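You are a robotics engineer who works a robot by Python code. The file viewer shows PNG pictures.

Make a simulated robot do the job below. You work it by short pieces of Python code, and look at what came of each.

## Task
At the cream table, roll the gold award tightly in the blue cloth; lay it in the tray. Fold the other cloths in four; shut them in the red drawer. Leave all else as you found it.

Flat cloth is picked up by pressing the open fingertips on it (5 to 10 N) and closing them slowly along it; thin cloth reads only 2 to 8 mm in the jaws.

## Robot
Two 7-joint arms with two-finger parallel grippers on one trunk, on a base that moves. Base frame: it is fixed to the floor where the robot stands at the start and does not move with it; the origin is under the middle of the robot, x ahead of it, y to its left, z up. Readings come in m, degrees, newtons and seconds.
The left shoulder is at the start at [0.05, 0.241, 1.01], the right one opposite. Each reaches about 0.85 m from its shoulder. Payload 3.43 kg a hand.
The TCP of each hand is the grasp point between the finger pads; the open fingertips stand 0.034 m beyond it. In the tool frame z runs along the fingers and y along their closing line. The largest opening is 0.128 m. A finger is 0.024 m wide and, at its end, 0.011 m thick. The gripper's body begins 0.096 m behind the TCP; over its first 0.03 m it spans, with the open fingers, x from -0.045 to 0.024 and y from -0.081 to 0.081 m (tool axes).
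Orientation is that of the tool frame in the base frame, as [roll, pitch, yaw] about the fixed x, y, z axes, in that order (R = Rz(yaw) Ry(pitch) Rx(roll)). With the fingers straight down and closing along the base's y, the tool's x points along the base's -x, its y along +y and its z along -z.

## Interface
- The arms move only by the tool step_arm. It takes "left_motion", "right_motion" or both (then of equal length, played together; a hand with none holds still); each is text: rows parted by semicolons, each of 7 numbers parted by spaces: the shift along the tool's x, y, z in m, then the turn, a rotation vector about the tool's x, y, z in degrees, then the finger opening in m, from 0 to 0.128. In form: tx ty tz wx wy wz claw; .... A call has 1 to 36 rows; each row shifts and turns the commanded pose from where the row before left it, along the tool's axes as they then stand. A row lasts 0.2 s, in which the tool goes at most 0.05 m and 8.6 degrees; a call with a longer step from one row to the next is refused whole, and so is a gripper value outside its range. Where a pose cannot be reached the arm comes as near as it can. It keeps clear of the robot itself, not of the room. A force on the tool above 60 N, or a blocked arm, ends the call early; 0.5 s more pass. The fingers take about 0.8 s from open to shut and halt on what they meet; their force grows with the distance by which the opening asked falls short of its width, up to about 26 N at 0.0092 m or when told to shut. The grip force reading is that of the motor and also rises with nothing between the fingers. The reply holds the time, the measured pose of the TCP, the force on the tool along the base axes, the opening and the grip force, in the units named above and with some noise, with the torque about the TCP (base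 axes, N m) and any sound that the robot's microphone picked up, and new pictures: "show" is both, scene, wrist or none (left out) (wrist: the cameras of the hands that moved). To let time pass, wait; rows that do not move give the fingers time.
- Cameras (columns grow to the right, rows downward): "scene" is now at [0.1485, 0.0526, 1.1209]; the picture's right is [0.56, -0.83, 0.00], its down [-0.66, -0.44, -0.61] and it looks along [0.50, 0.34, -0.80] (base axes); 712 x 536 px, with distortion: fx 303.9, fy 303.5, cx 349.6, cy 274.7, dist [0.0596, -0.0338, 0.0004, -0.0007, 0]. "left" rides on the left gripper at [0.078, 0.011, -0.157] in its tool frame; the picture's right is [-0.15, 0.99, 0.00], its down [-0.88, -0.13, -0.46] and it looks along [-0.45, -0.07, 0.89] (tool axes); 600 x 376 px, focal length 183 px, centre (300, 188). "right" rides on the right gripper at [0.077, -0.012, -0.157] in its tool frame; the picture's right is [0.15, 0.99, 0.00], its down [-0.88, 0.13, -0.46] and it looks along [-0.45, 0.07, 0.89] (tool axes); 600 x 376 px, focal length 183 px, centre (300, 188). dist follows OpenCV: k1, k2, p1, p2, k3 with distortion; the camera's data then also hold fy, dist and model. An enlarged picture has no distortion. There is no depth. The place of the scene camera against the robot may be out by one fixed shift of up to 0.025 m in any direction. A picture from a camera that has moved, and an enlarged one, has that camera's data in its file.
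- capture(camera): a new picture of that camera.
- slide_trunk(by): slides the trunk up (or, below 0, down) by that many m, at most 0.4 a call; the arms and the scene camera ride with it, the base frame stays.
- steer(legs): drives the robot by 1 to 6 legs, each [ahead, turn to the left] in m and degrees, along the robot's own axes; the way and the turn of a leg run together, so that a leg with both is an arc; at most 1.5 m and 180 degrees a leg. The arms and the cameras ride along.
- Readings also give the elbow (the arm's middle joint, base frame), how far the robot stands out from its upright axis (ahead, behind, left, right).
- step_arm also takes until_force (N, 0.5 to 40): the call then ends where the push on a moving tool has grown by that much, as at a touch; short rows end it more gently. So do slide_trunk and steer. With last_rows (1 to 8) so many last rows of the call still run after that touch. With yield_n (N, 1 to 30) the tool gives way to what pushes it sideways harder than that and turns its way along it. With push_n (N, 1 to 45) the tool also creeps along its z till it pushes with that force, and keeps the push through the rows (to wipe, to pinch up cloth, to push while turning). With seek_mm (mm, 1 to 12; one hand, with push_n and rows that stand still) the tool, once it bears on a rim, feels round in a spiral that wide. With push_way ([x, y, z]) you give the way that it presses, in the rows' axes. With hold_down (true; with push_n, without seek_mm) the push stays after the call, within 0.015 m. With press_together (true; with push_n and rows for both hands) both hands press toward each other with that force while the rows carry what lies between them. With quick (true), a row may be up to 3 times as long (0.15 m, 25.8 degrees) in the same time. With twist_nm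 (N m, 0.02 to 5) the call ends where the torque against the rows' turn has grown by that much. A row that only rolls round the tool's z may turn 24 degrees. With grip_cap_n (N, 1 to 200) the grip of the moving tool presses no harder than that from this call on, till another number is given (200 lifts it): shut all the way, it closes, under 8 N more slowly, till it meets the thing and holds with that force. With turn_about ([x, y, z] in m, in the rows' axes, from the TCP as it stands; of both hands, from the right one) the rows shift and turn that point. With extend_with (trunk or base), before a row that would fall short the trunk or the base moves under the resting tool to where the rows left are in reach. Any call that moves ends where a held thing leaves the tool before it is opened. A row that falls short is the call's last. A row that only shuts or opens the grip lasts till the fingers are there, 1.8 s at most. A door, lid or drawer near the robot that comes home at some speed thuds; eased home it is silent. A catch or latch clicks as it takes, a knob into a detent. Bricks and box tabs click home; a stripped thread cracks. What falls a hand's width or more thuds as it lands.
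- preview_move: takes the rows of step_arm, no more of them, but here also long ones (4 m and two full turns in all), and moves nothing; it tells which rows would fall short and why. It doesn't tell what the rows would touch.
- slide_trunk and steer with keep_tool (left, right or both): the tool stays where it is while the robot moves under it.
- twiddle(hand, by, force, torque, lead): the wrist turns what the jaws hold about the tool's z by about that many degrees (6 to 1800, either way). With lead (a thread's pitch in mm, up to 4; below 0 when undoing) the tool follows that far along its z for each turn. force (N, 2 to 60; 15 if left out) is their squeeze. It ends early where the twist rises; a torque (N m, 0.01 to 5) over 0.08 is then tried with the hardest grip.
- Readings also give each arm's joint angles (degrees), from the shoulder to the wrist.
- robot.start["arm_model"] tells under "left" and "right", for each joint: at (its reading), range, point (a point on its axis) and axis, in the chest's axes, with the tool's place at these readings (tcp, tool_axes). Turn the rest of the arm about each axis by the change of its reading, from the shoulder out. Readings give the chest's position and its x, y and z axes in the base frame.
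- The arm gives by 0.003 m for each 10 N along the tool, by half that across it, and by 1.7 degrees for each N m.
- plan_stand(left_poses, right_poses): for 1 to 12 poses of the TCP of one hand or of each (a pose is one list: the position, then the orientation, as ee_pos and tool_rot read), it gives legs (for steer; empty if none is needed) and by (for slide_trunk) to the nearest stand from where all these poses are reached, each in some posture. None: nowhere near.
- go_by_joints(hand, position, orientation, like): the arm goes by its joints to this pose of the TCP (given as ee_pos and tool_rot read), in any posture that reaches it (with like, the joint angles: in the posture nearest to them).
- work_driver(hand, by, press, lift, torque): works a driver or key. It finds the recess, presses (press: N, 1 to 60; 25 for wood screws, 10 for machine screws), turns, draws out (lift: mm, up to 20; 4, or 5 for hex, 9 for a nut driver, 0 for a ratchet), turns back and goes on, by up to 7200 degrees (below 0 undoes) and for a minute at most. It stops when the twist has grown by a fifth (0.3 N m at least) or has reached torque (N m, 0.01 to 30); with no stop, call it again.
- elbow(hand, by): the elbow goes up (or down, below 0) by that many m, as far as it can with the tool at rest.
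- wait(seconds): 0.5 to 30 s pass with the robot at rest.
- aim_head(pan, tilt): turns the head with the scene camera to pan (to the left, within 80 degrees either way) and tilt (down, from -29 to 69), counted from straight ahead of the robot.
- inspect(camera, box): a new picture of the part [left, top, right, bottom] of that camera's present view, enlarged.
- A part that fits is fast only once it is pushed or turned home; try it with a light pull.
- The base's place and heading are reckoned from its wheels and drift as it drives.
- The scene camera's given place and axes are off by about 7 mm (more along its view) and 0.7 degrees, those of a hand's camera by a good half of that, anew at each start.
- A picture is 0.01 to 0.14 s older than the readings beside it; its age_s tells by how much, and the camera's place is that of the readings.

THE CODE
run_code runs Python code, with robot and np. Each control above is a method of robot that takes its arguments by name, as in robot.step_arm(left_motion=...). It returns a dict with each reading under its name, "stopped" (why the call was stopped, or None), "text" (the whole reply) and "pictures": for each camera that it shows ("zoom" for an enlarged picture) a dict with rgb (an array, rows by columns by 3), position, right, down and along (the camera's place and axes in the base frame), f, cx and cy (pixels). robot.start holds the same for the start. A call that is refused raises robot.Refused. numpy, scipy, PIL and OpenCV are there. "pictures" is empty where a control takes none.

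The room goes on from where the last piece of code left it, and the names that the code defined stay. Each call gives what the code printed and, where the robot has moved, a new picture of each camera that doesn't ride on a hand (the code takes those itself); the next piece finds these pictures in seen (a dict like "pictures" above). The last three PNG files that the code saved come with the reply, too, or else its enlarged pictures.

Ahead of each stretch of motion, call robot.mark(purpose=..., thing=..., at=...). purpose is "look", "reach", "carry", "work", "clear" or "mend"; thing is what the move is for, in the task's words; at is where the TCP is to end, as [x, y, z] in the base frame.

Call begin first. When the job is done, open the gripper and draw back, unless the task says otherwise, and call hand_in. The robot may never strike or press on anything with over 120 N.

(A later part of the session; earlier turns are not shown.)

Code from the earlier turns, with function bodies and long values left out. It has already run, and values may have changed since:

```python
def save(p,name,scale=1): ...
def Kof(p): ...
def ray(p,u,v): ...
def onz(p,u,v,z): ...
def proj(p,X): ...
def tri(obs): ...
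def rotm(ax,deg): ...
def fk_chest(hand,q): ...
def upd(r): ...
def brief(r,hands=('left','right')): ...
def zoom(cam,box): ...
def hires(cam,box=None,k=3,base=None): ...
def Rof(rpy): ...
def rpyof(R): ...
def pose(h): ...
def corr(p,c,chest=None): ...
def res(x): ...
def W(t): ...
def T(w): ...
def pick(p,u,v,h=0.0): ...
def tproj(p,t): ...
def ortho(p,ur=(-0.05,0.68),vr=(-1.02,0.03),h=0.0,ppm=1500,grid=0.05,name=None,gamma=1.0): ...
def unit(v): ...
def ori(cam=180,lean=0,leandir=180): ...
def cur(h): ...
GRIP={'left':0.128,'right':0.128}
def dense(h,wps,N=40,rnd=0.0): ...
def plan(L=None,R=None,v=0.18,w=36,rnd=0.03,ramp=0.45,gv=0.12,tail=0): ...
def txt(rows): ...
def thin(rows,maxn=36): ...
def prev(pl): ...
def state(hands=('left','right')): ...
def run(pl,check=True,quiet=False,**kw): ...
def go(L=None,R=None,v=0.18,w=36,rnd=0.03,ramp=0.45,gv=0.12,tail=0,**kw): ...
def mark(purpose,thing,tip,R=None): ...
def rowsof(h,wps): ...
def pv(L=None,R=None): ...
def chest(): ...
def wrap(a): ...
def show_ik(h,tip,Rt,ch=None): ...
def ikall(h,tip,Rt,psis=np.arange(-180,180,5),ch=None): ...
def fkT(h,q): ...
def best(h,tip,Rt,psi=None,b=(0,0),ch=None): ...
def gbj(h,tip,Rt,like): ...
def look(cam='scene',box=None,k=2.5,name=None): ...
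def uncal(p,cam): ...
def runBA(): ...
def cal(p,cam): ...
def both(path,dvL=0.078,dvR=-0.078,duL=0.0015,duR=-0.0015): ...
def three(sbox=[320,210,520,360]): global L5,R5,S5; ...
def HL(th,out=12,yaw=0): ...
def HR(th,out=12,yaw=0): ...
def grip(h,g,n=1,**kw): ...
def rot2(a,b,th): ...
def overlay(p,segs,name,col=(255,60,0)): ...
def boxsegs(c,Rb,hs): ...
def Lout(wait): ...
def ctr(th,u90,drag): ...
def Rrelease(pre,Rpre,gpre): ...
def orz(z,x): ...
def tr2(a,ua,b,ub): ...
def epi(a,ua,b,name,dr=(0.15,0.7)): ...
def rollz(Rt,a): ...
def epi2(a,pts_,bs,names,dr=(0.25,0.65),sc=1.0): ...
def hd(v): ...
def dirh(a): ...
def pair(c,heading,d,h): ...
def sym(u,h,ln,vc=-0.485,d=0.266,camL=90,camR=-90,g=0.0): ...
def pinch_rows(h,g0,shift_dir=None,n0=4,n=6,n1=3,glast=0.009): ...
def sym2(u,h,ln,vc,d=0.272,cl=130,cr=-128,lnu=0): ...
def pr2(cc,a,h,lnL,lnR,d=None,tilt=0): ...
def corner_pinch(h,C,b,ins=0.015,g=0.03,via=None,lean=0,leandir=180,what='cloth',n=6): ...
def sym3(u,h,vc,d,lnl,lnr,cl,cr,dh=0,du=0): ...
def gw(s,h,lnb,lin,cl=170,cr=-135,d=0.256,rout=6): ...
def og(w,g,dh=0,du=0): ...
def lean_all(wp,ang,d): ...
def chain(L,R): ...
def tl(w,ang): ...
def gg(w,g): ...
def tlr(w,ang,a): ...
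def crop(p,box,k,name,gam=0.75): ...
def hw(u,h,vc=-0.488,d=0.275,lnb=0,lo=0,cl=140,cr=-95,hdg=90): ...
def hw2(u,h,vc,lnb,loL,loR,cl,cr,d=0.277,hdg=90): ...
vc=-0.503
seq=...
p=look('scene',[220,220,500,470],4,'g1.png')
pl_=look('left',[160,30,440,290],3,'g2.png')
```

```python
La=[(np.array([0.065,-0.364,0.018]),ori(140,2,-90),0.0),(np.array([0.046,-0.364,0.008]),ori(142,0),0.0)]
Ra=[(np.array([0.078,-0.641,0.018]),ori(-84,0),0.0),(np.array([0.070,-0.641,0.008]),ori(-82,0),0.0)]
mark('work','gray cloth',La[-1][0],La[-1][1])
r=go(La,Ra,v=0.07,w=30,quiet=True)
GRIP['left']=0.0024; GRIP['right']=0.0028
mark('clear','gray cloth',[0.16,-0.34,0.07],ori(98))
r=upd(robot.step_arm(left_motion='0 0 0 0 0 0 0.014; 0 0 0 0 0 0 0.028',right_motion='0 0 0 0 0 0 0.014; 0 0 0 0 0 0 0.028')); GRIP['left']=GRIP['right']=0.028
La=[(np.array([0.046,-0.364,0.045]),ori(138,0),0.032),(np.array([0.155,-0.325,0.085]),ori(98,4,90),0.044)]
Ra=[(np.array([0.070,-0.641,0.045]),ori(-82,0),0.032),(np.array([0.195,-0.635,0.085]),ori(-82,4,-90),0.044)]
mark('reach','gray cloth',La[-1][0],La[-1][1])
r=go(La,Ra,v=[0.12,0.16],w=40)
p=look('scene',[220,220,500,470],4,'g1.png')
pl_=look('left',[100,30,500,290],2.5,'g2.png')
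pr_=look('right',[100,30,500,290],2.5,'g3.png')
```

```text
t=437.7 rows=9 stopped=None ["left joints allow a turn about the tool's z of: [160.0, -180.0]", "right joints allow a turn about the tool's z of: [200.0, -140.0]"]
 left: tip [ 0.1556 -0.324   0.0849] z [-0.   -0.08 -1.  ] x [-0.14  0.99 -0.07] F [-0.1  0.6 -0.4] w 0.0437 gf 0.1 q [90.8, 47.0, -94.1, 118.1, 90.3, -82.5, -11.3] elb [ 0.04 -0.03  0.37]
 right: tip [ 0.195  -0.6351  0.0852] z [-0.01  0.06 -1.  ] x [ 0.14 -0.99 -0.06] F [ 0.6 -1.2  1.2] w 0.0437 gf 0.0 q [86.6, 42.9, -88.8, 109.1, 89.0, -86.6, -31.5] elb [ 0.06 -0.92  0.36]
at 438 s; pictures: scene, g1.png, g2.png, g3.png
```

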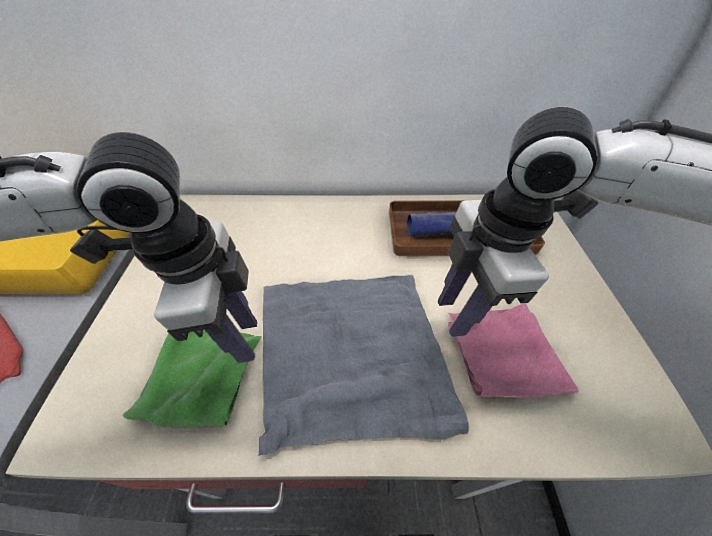

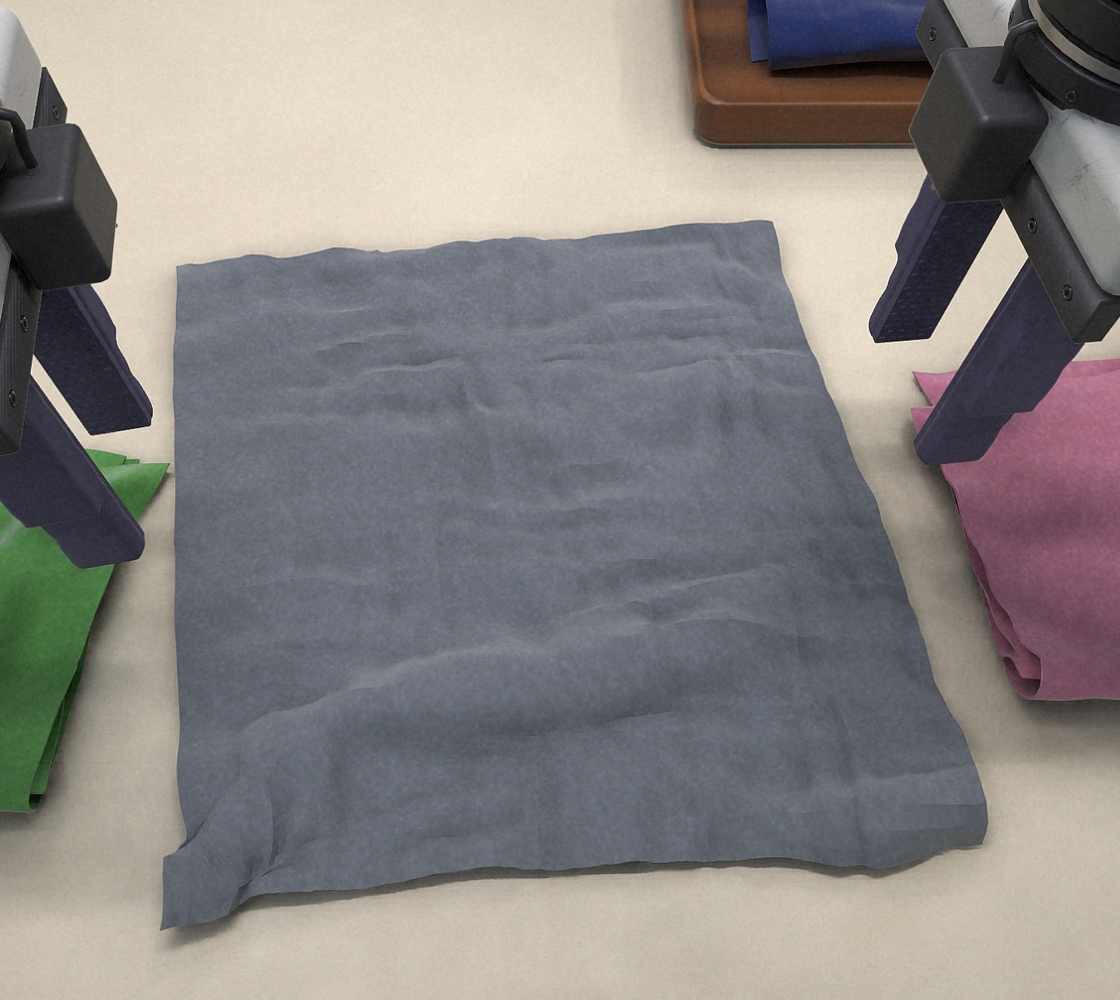

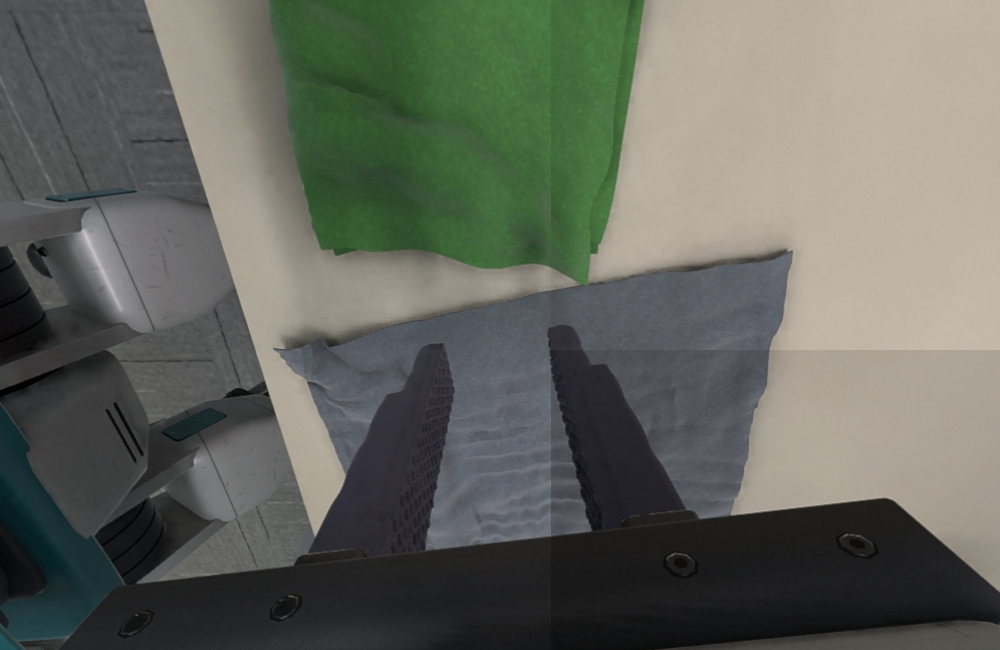

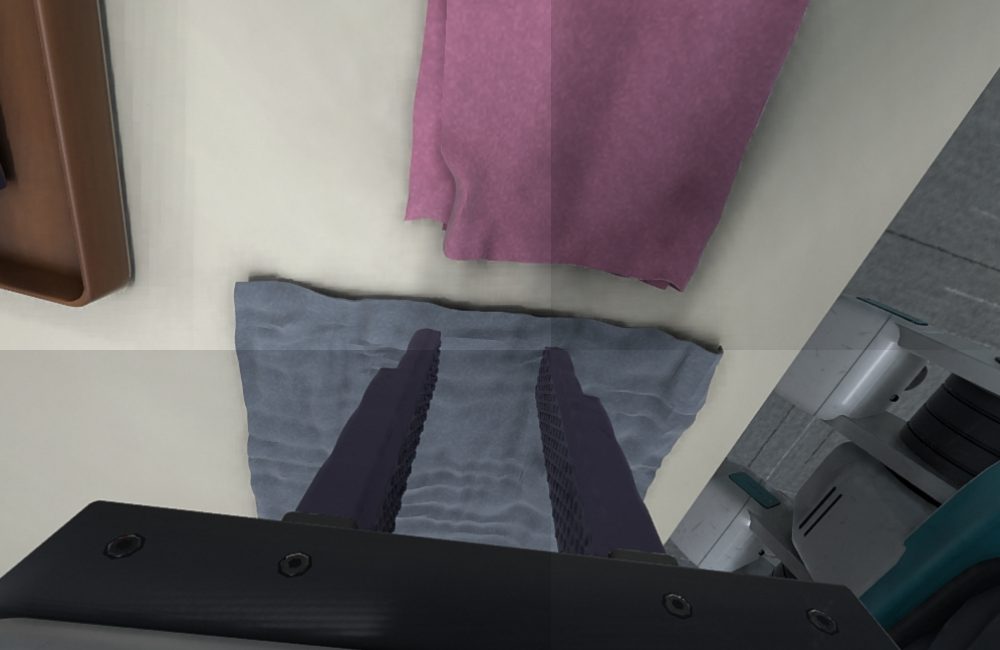

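```python
FL=pick(p,177,266,0.001); FR=pick(p,772,221,0.002); NL=pick(p,161,930,0.003); NR=pick(p,982,848,0.002)
print(FL,FR,NL,NR,np.linalg.norm(FL-NL),np.linalg.norm(FR-NR),np.linalg.norm(FL-FR),np.linalg.norm(NL-NR))
print('FL',pick(pl_,792,251,0.001),'NL',pick(pl_,274,349,0.003),'FR',pick(pr_,236,282,0.002),'NR',pick(pr_,720,352,0.002))
print('left hem',[pick(p,175,y,0.001) for y in (480,560,620)],'right hem',[pick(p,x,y,0.001) for x,y in((853,455),(878,505),(900,575))])
print('near hem',[pick(p,x,y,0.003) for x,y in((280,893),(560,870),(860,868))])
```

```text
[ 0.3227 -0.2992  0.001 ] [ 0.3508 -0.6098  0.002 ] [ 0.0224 -0.3479  0.003 ] [ 0.049  -0.6475  0.002 ] 0.3042534056816269 0.30412570651160964 0.31184282047396217 0.3007591610343705
FL [ 0.3226 -0.2994  0.001 ] NL [ 0.0149 -0.3566  0.003 ] FR [ 0.3473 -0.6015  0.002 ] NR [ 0.05   -0.6438  0.002 ]
left hem [array([ 0.2008, -0.3202,  0.001 ]), array([ 0.1627, -0.3271,  0.001 ]), array([ 0.1362, -0.3319,  0.001 ])] right hem [array([ 0.2127, -0.6286,  0.001 ]), array([ 0.1878, -0.6353,  0.001 ]), array([ 0.1553, -0.6386,  0.001 ])]
near hem [array([ 0.0342, -0.389 ,  0.003 ]), array([ 0.0416, -0.4909,  0.003 ]), array([ 0.0422, -0.6009,  0.003 ])]
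at 438 s; pictures: none, as the robot has not moved
```

```python
PL=np.array([0.1708,-0.347,0]); PR=np.array([0.194,-0.611,0]); RL=ori(96,0); RR=ori(-84,0)
mark('reach','gray cloth',PL,RL)
r=go([(PL+[0,0,0.04],RL,0.044),(PL+[0,0,0.005],RL,0.044)],[(PR+[0,0,0.04],RR,0.044),(PR+[0,0,0.005],RR,0.044)],v=[0.14,0.07],rnd=0.012,quiet=True)
mark('work','gray cloth',PL,RL)
r=run({'left':pinch_rows('left',0.044),'right':pinch_rows('right',0.044)},push_n=7); GRIP['left']=GRIP['right']=0.0
pl_=look('left',[200,80,420,220],4,'g2.png')
pr_=look('right',[200,80,420,220],4,'g3.png')
```

```text
t=448.1 rows=13 stopped=None ["left joints allow a turn about the tool's z of: [160.0, -180.0]", "right joints allow a turn about the tool's z of: [200.0, -140.0]"]
 left: tip [ 0.1702 -0.3474  0.0006] z [-0.    0.01 -1.  ] x [-0.1   0.99  0.01] F [-0.3  0.3  7.7] w 0.0024 gf 12.7 q [83.4, 36.3, -100.8, 109.1, 80.0, -78.2, -10.0] elb [ 0.07 -0.07  0.34]
 right: tip [ 0.1943 -0.6096 -0.0004] z [ 0.  0. -1.] x [ 0.11 -0.99 -0.  ] F [ 0.7 -0.6  7.4] w 0.0028 gf 25.9 q [79.7, 34.9, -95.8, 104.2, 78.6, -80.5, -25.0] elb [ 0.08 -0.88  0.32]
at 448 s; pictures: scene, g2.png, g3.png
```

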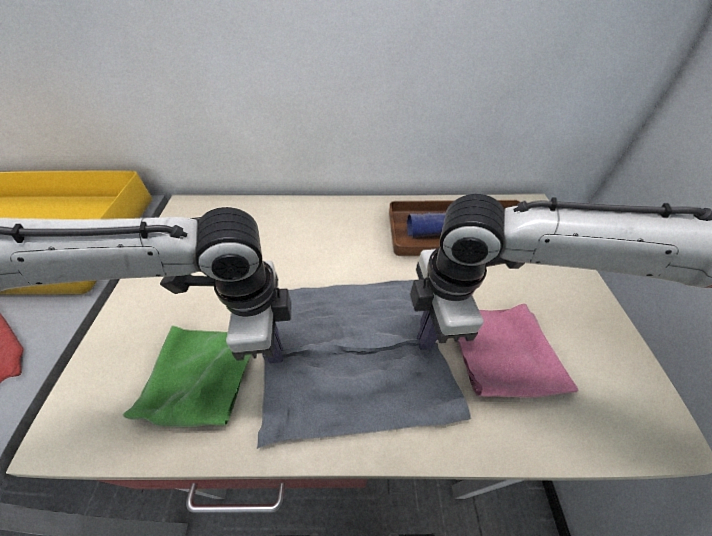

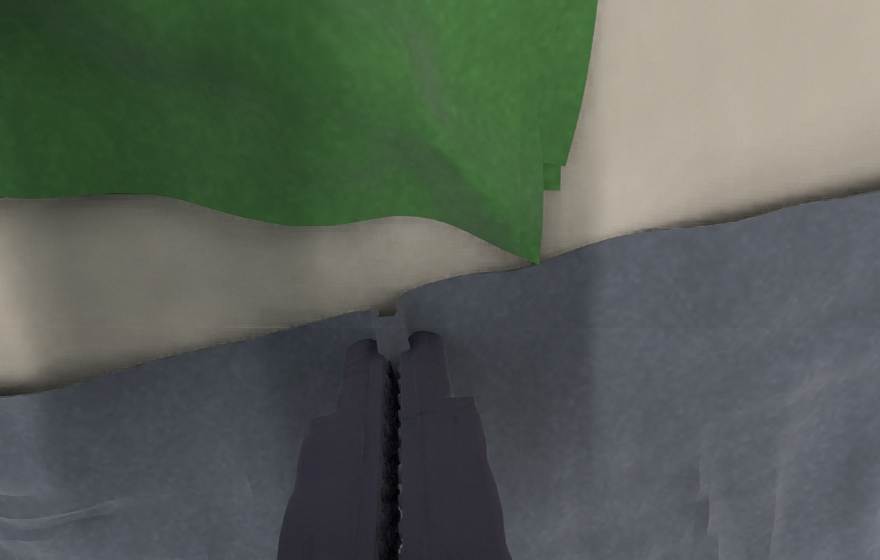

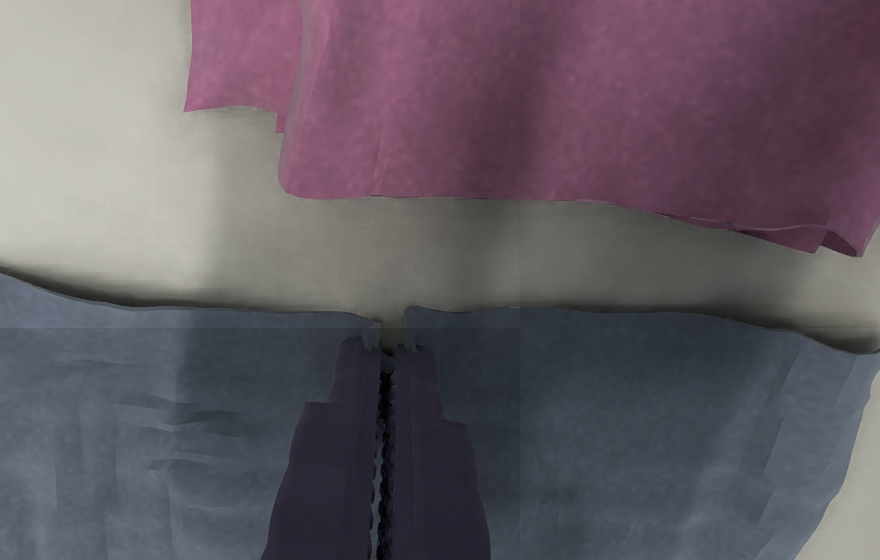

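```python
def mw(u,h,vc,hdg=90,tilt=0,d=0.264):
    return pr2([u,vc],hdg,h,0,0,d=d,tilt=tilt)
seq=[mw(0.181,0.02,-0.487,95),mw(0.19,0.12,-0.489,94),mw(0.24,0.178,-0.489,92,3),mw(0.32,0.175,-0.487,90,8)]
mark('work','gray cloth',seq[-1][0][0],seq[-1][0][1])
r=go([s[0] for s in seq],[s[1] for s in seq],v=[0.06,0.12,0.12,0.10],w=30,tail=1)
p=look('scene',[220,150,500,380],4,'g1.png')
pl_=look('left',[200,60,420,240],4,'g2.png')
pr_=look('right',[200,60,420,240],4,'g3.png')
```

```text
t=451.8 rows=17 stopped=None ["left joints allow a turn about the tool's z of: [130.0, -200.0]", "right joints allow a turn about the tool's z of: [210.0, -130.0]"]
 left: tip [ 0.3197 -0.3543  0.1723] z [ 0.14 -0.   -0.99] x [0. 1. 0.] F [-0.9 -0.6 -0.5] w 0.0024 gf 12.2 q [98.4, 26.7, -90.1, 82.3, 90.3, -90.0, -34.8] elb [ 0.1  -0.12  0.41]
 right: tip [ 0.3203 -0.6198  0.1716] z [ 0.14 -0.   -0.99] x [-0. -1.  0.] F [-1.6  0.5 -1.7] w 0.0024 gf 26.5 q [95.7, 28.6, -86.0, 83.5, 87.4, -92.7, -34.9] elb [ 0.1  -0.85  0.4 ]
at 453 s; pictures: scene, g1.png, g2.png, g3.png
```

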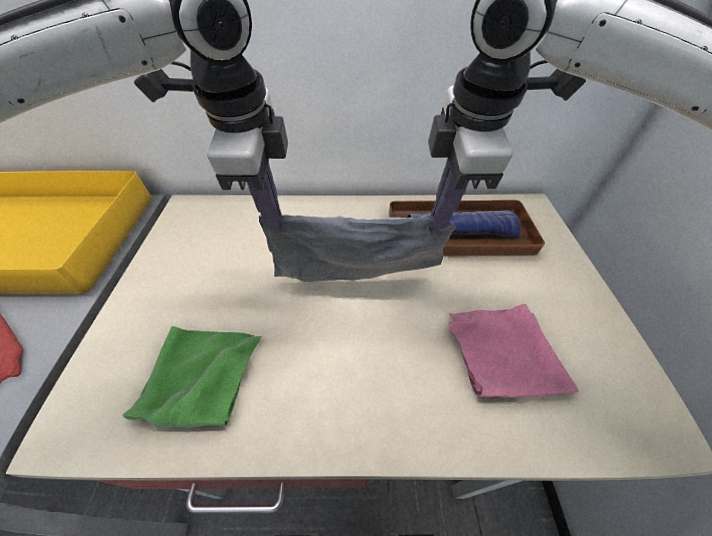

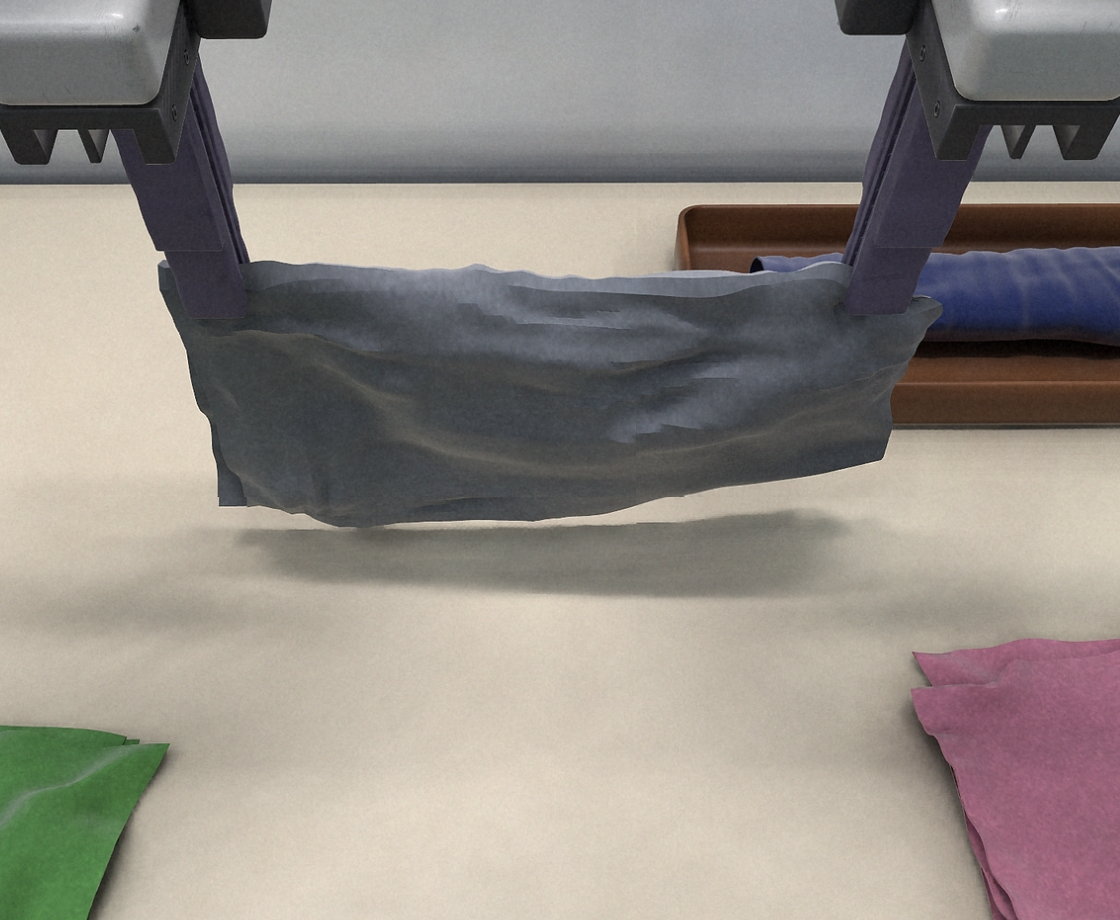

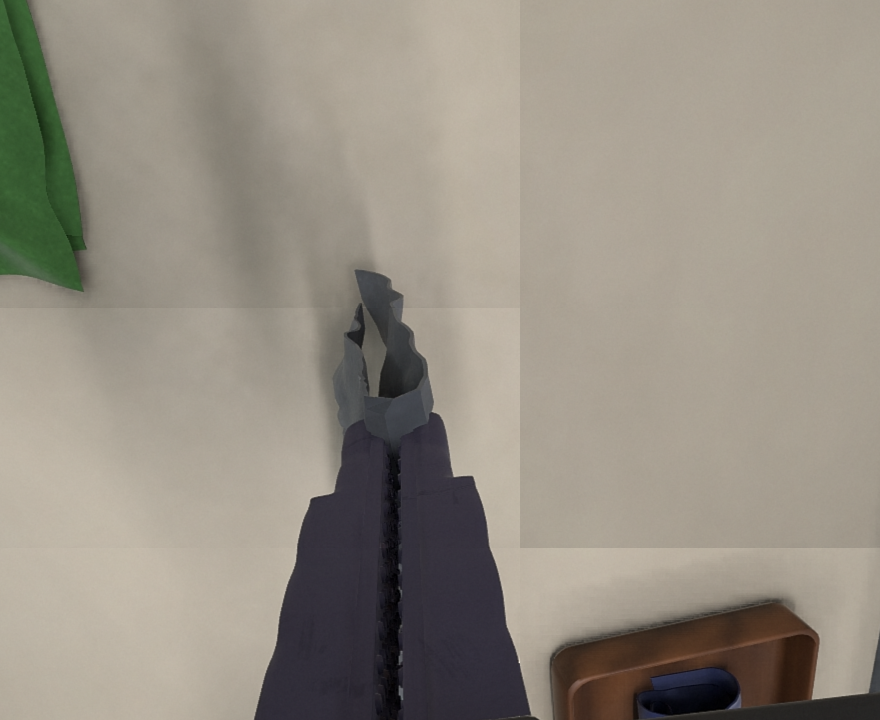

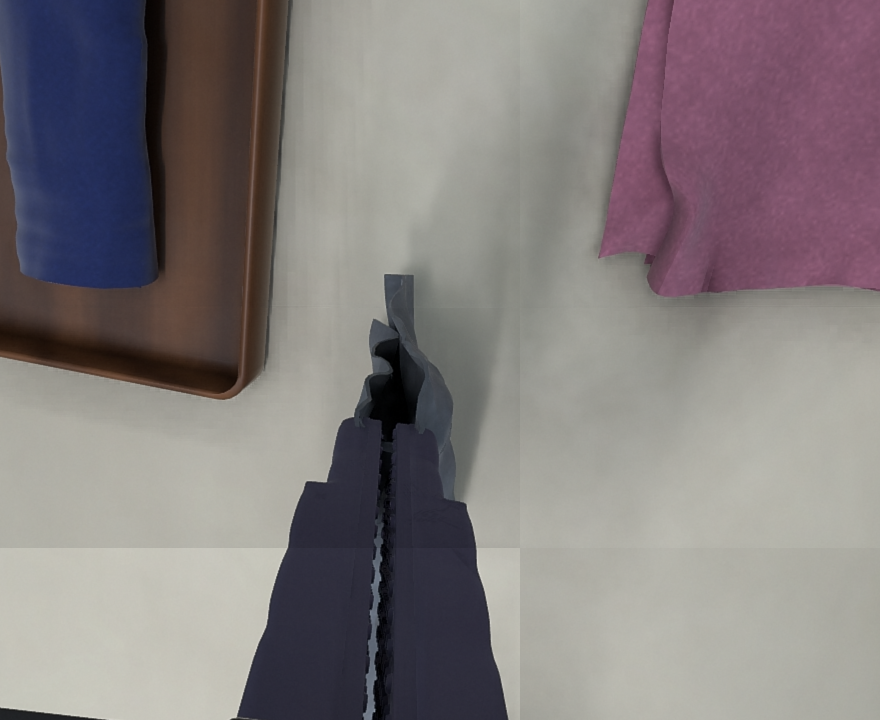

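```python
seq=[mw(0.31,0.15,-0.487,90,11),mw(0.272,0.126,-0.487,90,15),mw(0.217,0.092,-0.487,90,20),mw(0.177,0.055,-0.487,90,24),mw(0.156,0.017,-0.487,90,25)]
mark('work','gray cloth',seq[-1][0][0],seq[-1][0][1])
r=go([s[0] for s in seq],[s[1] for s in seq],v=0.10,w=30)
p=look('scene',[220,220,500,430],4,'g1.png')
pl_=look('left',[220,60,480,270],4,'g2.png')
pr_=look('right',[120,60,380,270],4,'g3.png')
```

```text
t=456.3 rows=15 stopped=None ["left joints allow a turn about the tool's z of: [210.0, -240.0]", "right joints allow a turn about the tool's z of: [240.0, -210.0]"]
 left: tip [ 0.1555 -0.3555  0.0177] z [ 0.42 -0.   -0.91] x [-0.  1. -0.] F [ 1.2 -0.2  0.6] w 0.0024 gf 12.2 q [82.4, 38.4, -107.7, 133.9, 44.9, -82.8, 12.5] elb [ 0.06 -0.06  0.33]
 right: tip [ 0.1552 -0.6185  0.0172] z [ 0.42  0.   -0.91] x [ 0. -1. -0.] F [-2.7 -0.   0.1] w 0.0024 gf 25.6 q [77.7, 41.9, -103.4, 135.2, 43.0, -84.8, 9.2] elb [ 0.06 -0.92  0.31]
at 456 s; pictures: scene, g1.png, g2.png, g3.png
```

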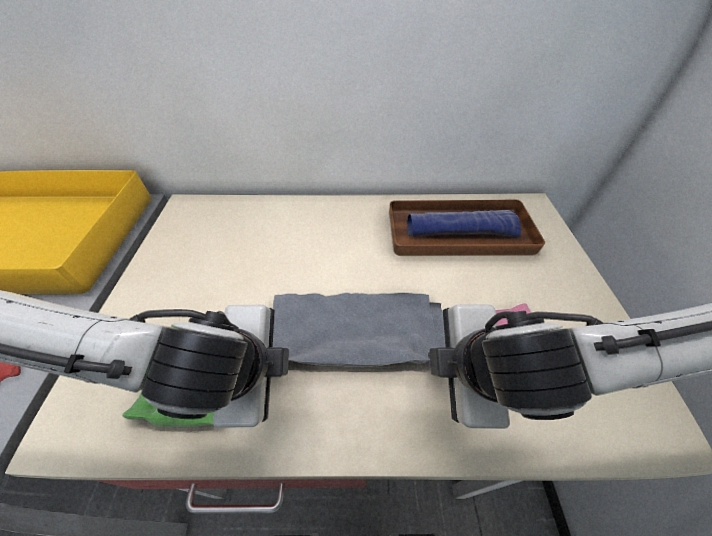

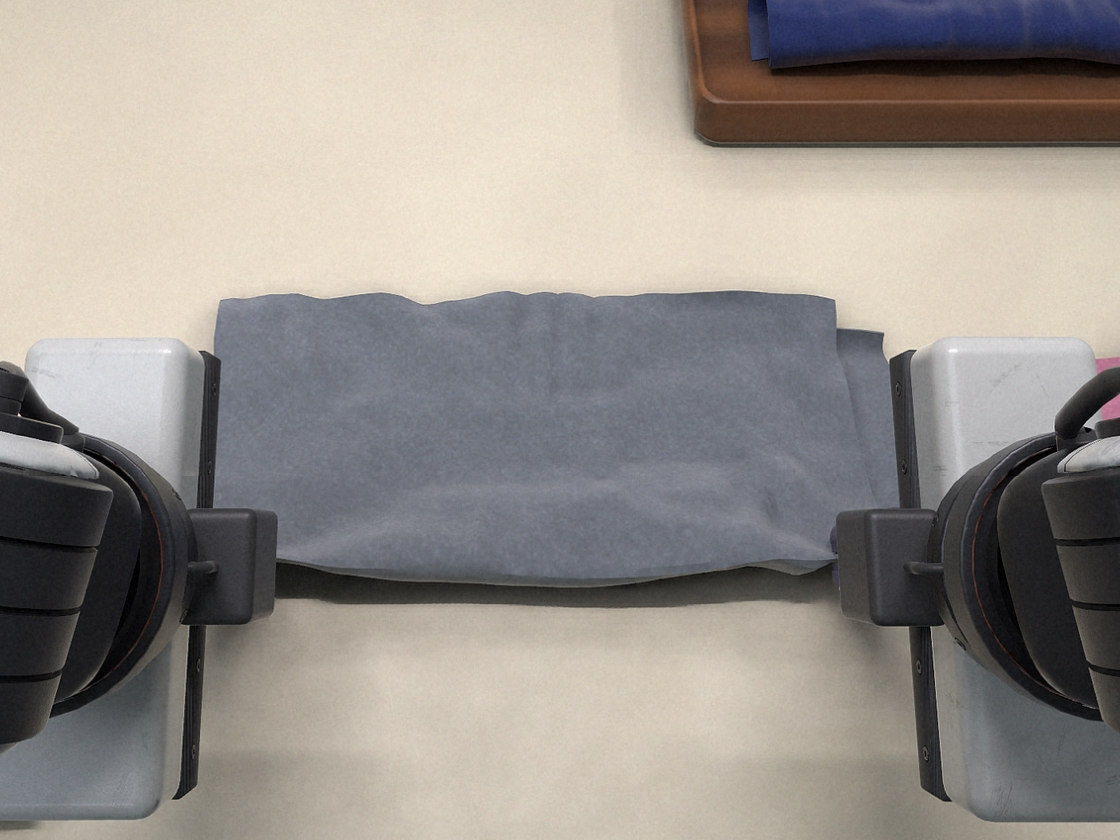

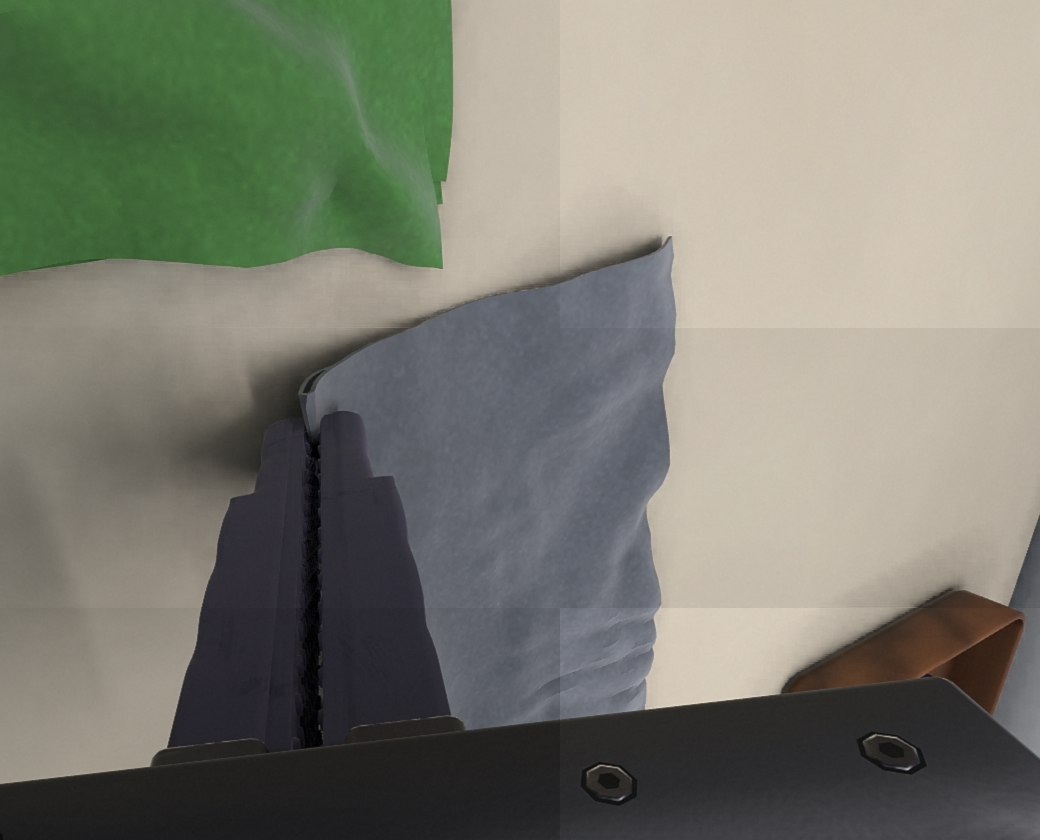

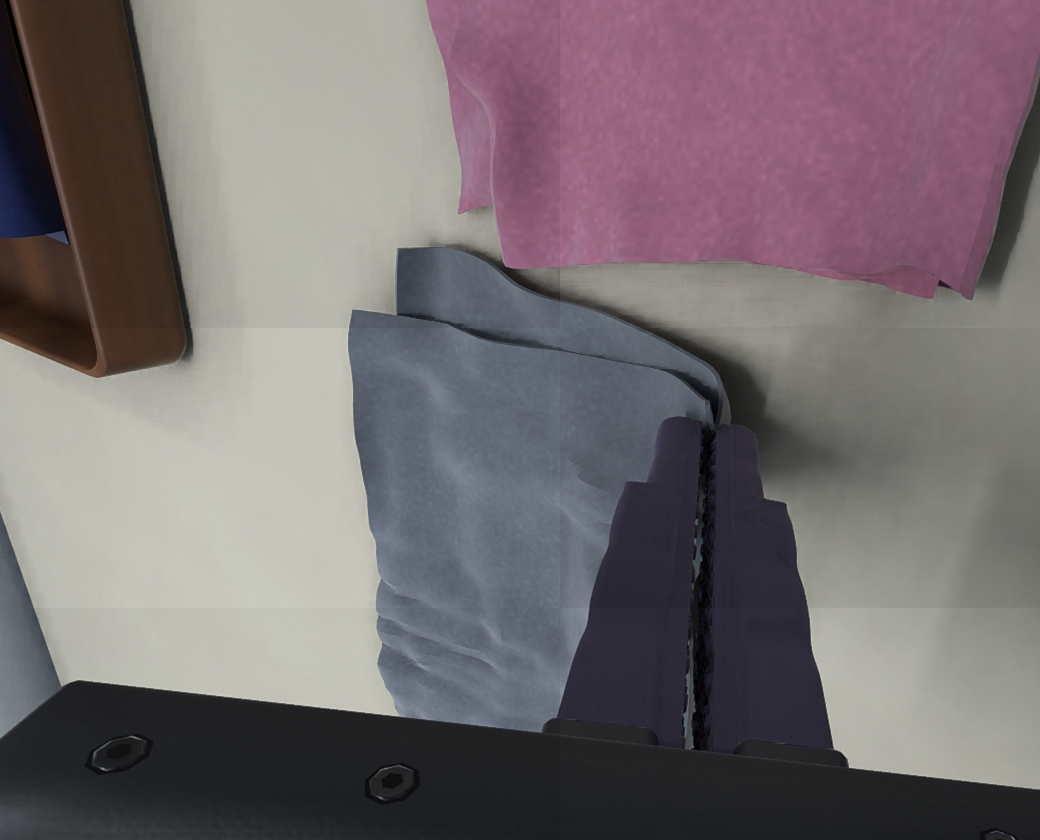

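```python
GRIP['left']=0.0024; GRIP['right']=0.0024
cc=np.array([0.218,-0.487])
w0=mw(0.148,0.05,-0.487,90,18); w2=gg(pr2(cc,0,0.075,6,6,d=0.15),0.044)
La=[(w0[0][0],w0[0][1],0.032),(np.array([0.25,-0.385,0.09]),ori(45,5,60),0.044),w2[0]]
Ra=[(w0[1][0],w0[1][1],0.032),(np.array([0.135,-0.565,0.085]),ori(-135,8,-150),0.044),w2[1]]
mark('clear','gray cloth',w0[0][0],w0[0][1])
r=upd(robot.step_arm(left_motion='0 0 0 0 0 0 0.014; 0 0 0 0 0 0 0.028',right_motion='0 0 0 0 0 0 0.014; 0 0 0 0 0 0 0.028')); GRIP['left']=GRIP['right']=0.028
mark('reach','gray cloth',w2[0][0],w2[0][1])
r=go(La,Ra,v=[0.1,0.17,0.15],w=40)
p=look('scene',[220,220,500,430],4,'g1.png')
pl_=look('left',[130,60,470,270],3,'g2.png')
pr_=look('right',[130,60,470,270],3,'g3.png')
```

```text
t=461.5 rows=16 stopped=None ["left joints allow a turn about the tool's z of: [40.0, -300.0]", "right joints allow a turn about the tool's z of: [80.0, -260.0]"]
 left: tip [ 0.293  -0.4874  0.0744] z [-0.11  0.   -0.99] x [ 0.99 -0.   -0.11] F [-0.8  1.2 -0.2] w 0.0437 gf 0.0 q [88.8, -0.8, -93.8, 51.7, 96.4, -90.4, -128.3] elb [ 0.12 -0.26  0.36]
 right: tip [ 0.1437 -0.4868  0.0752] z [ 0.1  -0.   -0.99] x [-0.99  0.01 -0.1 ] F [-3.2 -1.  -0.3] w 0.0437 gf 0.1 q [79.4, 15.3, -84.5, 109.8, 75.3, -96.6, 93.8] elb [ 0.12 -0.78  0.32]
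at 462 s; pictures: scene, g1.png, g2.png, g3.png
```

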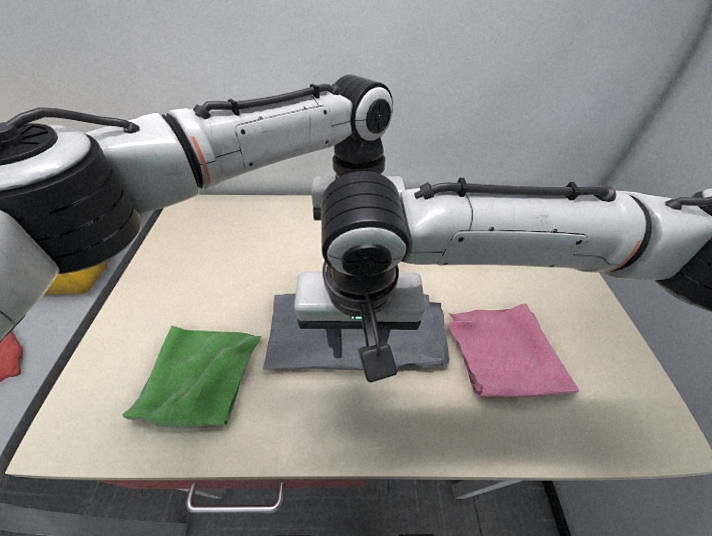

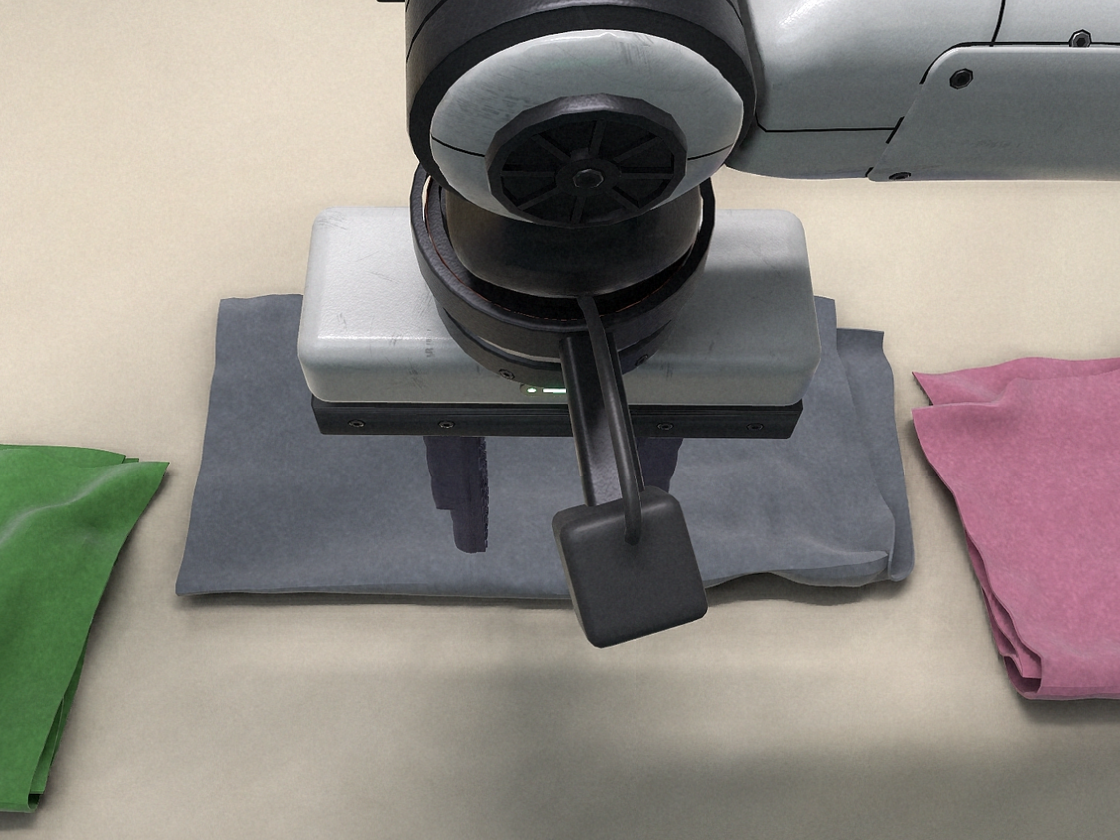

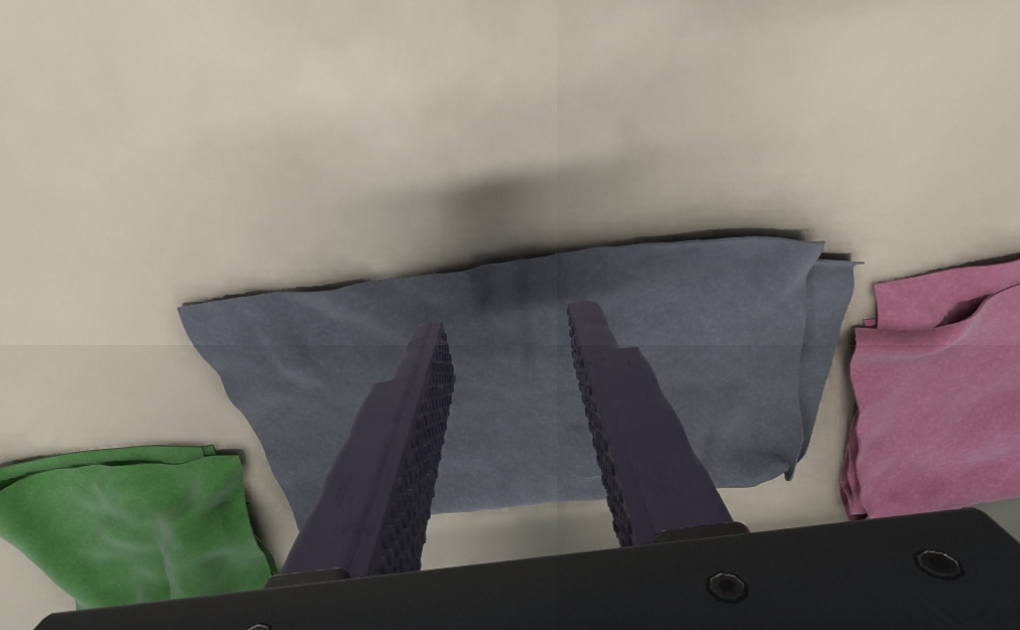

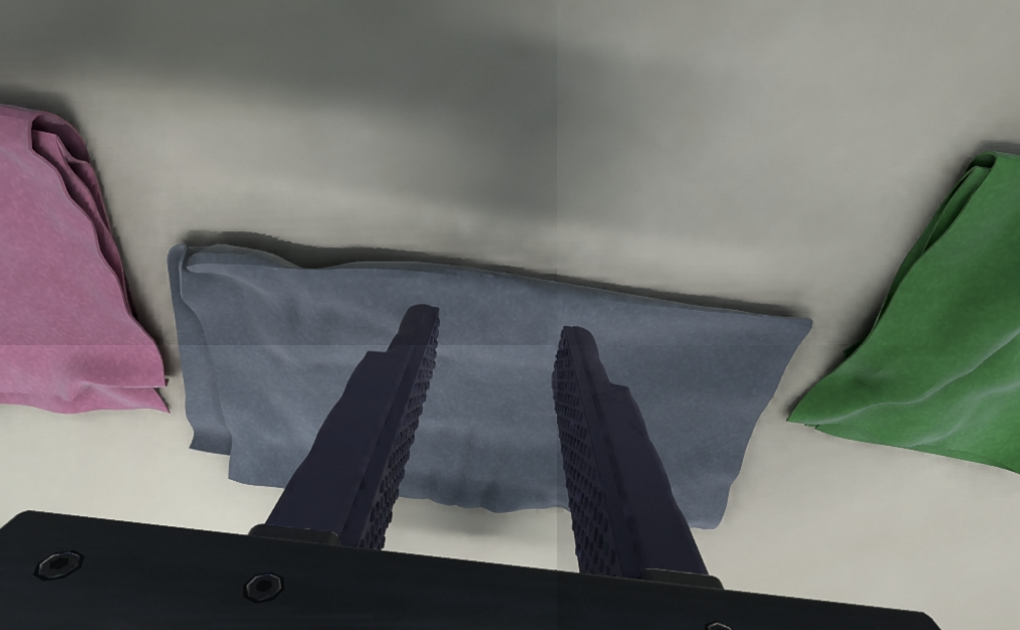

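```python
FL=pick(p,219,299,0.005); FRt=pick(p,835,299,0.005); FRb=pick(p,884,333,0.005); NL=pick(p,176,594,0.004); NR=pick(p,905,578,0.008)
print(FL,FRt,FRb,NL,NR)
print('near mid',pick(p,500,597,0.008),pick(pr_,480,272,0.01),'far mid',pick(pl_,480,266,0.005), tr2(p,(884,333),pl_,(863,263)), tr2(p,(835,299),pl_,(824,242)))
q=look('left',[180,130,420,190],6,None); crop(q,(0,0,1440,360),1,'g1.png')
```

```text
[ 0.2981 -0.3257  0.005 ] [ 0.297  -0.6334  0.005 ] [ 0.2765 -0.6539  0.005 ] [ 0.1458 -0.3314  0.004 ] [ 0.1506 -0.6379  0.008 ]
near mid [ 0.1426 -0.4679  0.008 ] [ 0.1426 -0.4988  0.01  ] far mid [ 0.2986 -0.4759  0.005 ] (array([ 0.2734, -0.652 ,  0.0094]), 0.0003) (array([ 0.2893, -0.6295,  0.0153]), 0.0006)
at 462 s; pictures: g1.png
```

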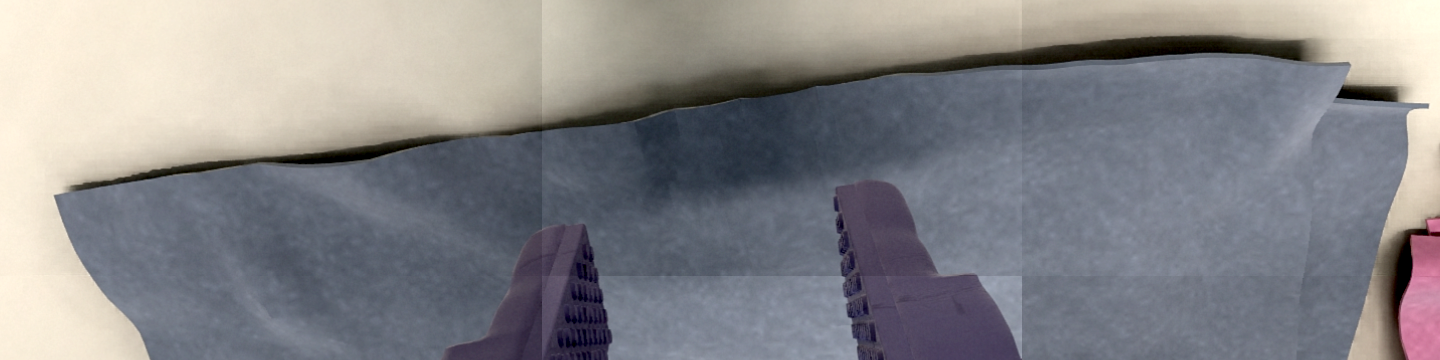

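```python
cc=np.array([0.213,-0.4868]); D2=0.104
a1=gg(pr2(cc,-1.5,0.04,6,7,d=0.112),0.044); a2=gg(pr2(cc,-1.5,0.008,6,7),0.044)
pl=plan([a1[0],a2[0]],[a1[1],a2[1]],[0.12,0.06],36,0.012); print(prev(pl))
vp,uf,tt=-0.487,0.08,12
seq=[a2,pr2(cc,-1.5,0.08,6,7),pr2(cc+[0.005,0],25,0.17,6,7),pr2([0.235,vp],60,0.178,6,7),pr2([uf+0.175,vp],90,0.17,6,7,tilt=7),pr2([uf+0.095,vp],90,0.117,6,7,tilt=tt),pr2([uf,vp],90,0.024,6,7,tilt=tt)]
t=chain([s[0] for s in seq],[s[1] for s in seq]); print(t)
if t.startswith('every'):
    mark('reach','gray cloth',a2[0][0],a2[0][1]); r=run(pl,quiet=True)
    mark('work','gray cloth',a2[0][0],a2[0][1])
    r=run({'left':pinch_rows('left',0.044,n0=5),'right':pinch_rows('right',0.044,n0=5)},push_n=8); GRIP['left']=GRIP['right']=0.0
    pl_=look('left',[160,60,440,270],4,'g2.png')
    pr_=look('right',[160,60,440,270],4,'g3.png')
```

```text
every row is in reach
every row is in reach
t=471.7 rows=14 stopped=None ["left joints allow a turn about the tool's z of: [40.0, -300.0]", "right joints allow a turn about the tool's z of: [100.0, -270.0]"]
 left: tip [ 0.2651 -0.488   0.0026] z [-0.09  0.   -1.  ] x [ 1.   -0.02 -0.09] F [1.  0.5 7.8] w 0.0042 gf 26.2 q [82.6, 2.4, -97.8, 60.7, 92.1, -82.3, -123.2] elb [ 0.12 -0.25  0.33]
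 right: tip [ 0.1628 -0.4849  0.0013] z [ 0.13 -0.   -0.99] x [-0.99  0.02 -0.13] F [ 1.1 -2.2  7.7] w 0.0024 gf 7.1 q [72.5, 15.1, -90.4, 104.0, 65.3, -89.4, 90.8] elb [ 0.11 -0.78  0.28]
at 472 s; pictures: scene, g2.png, g3.png
```

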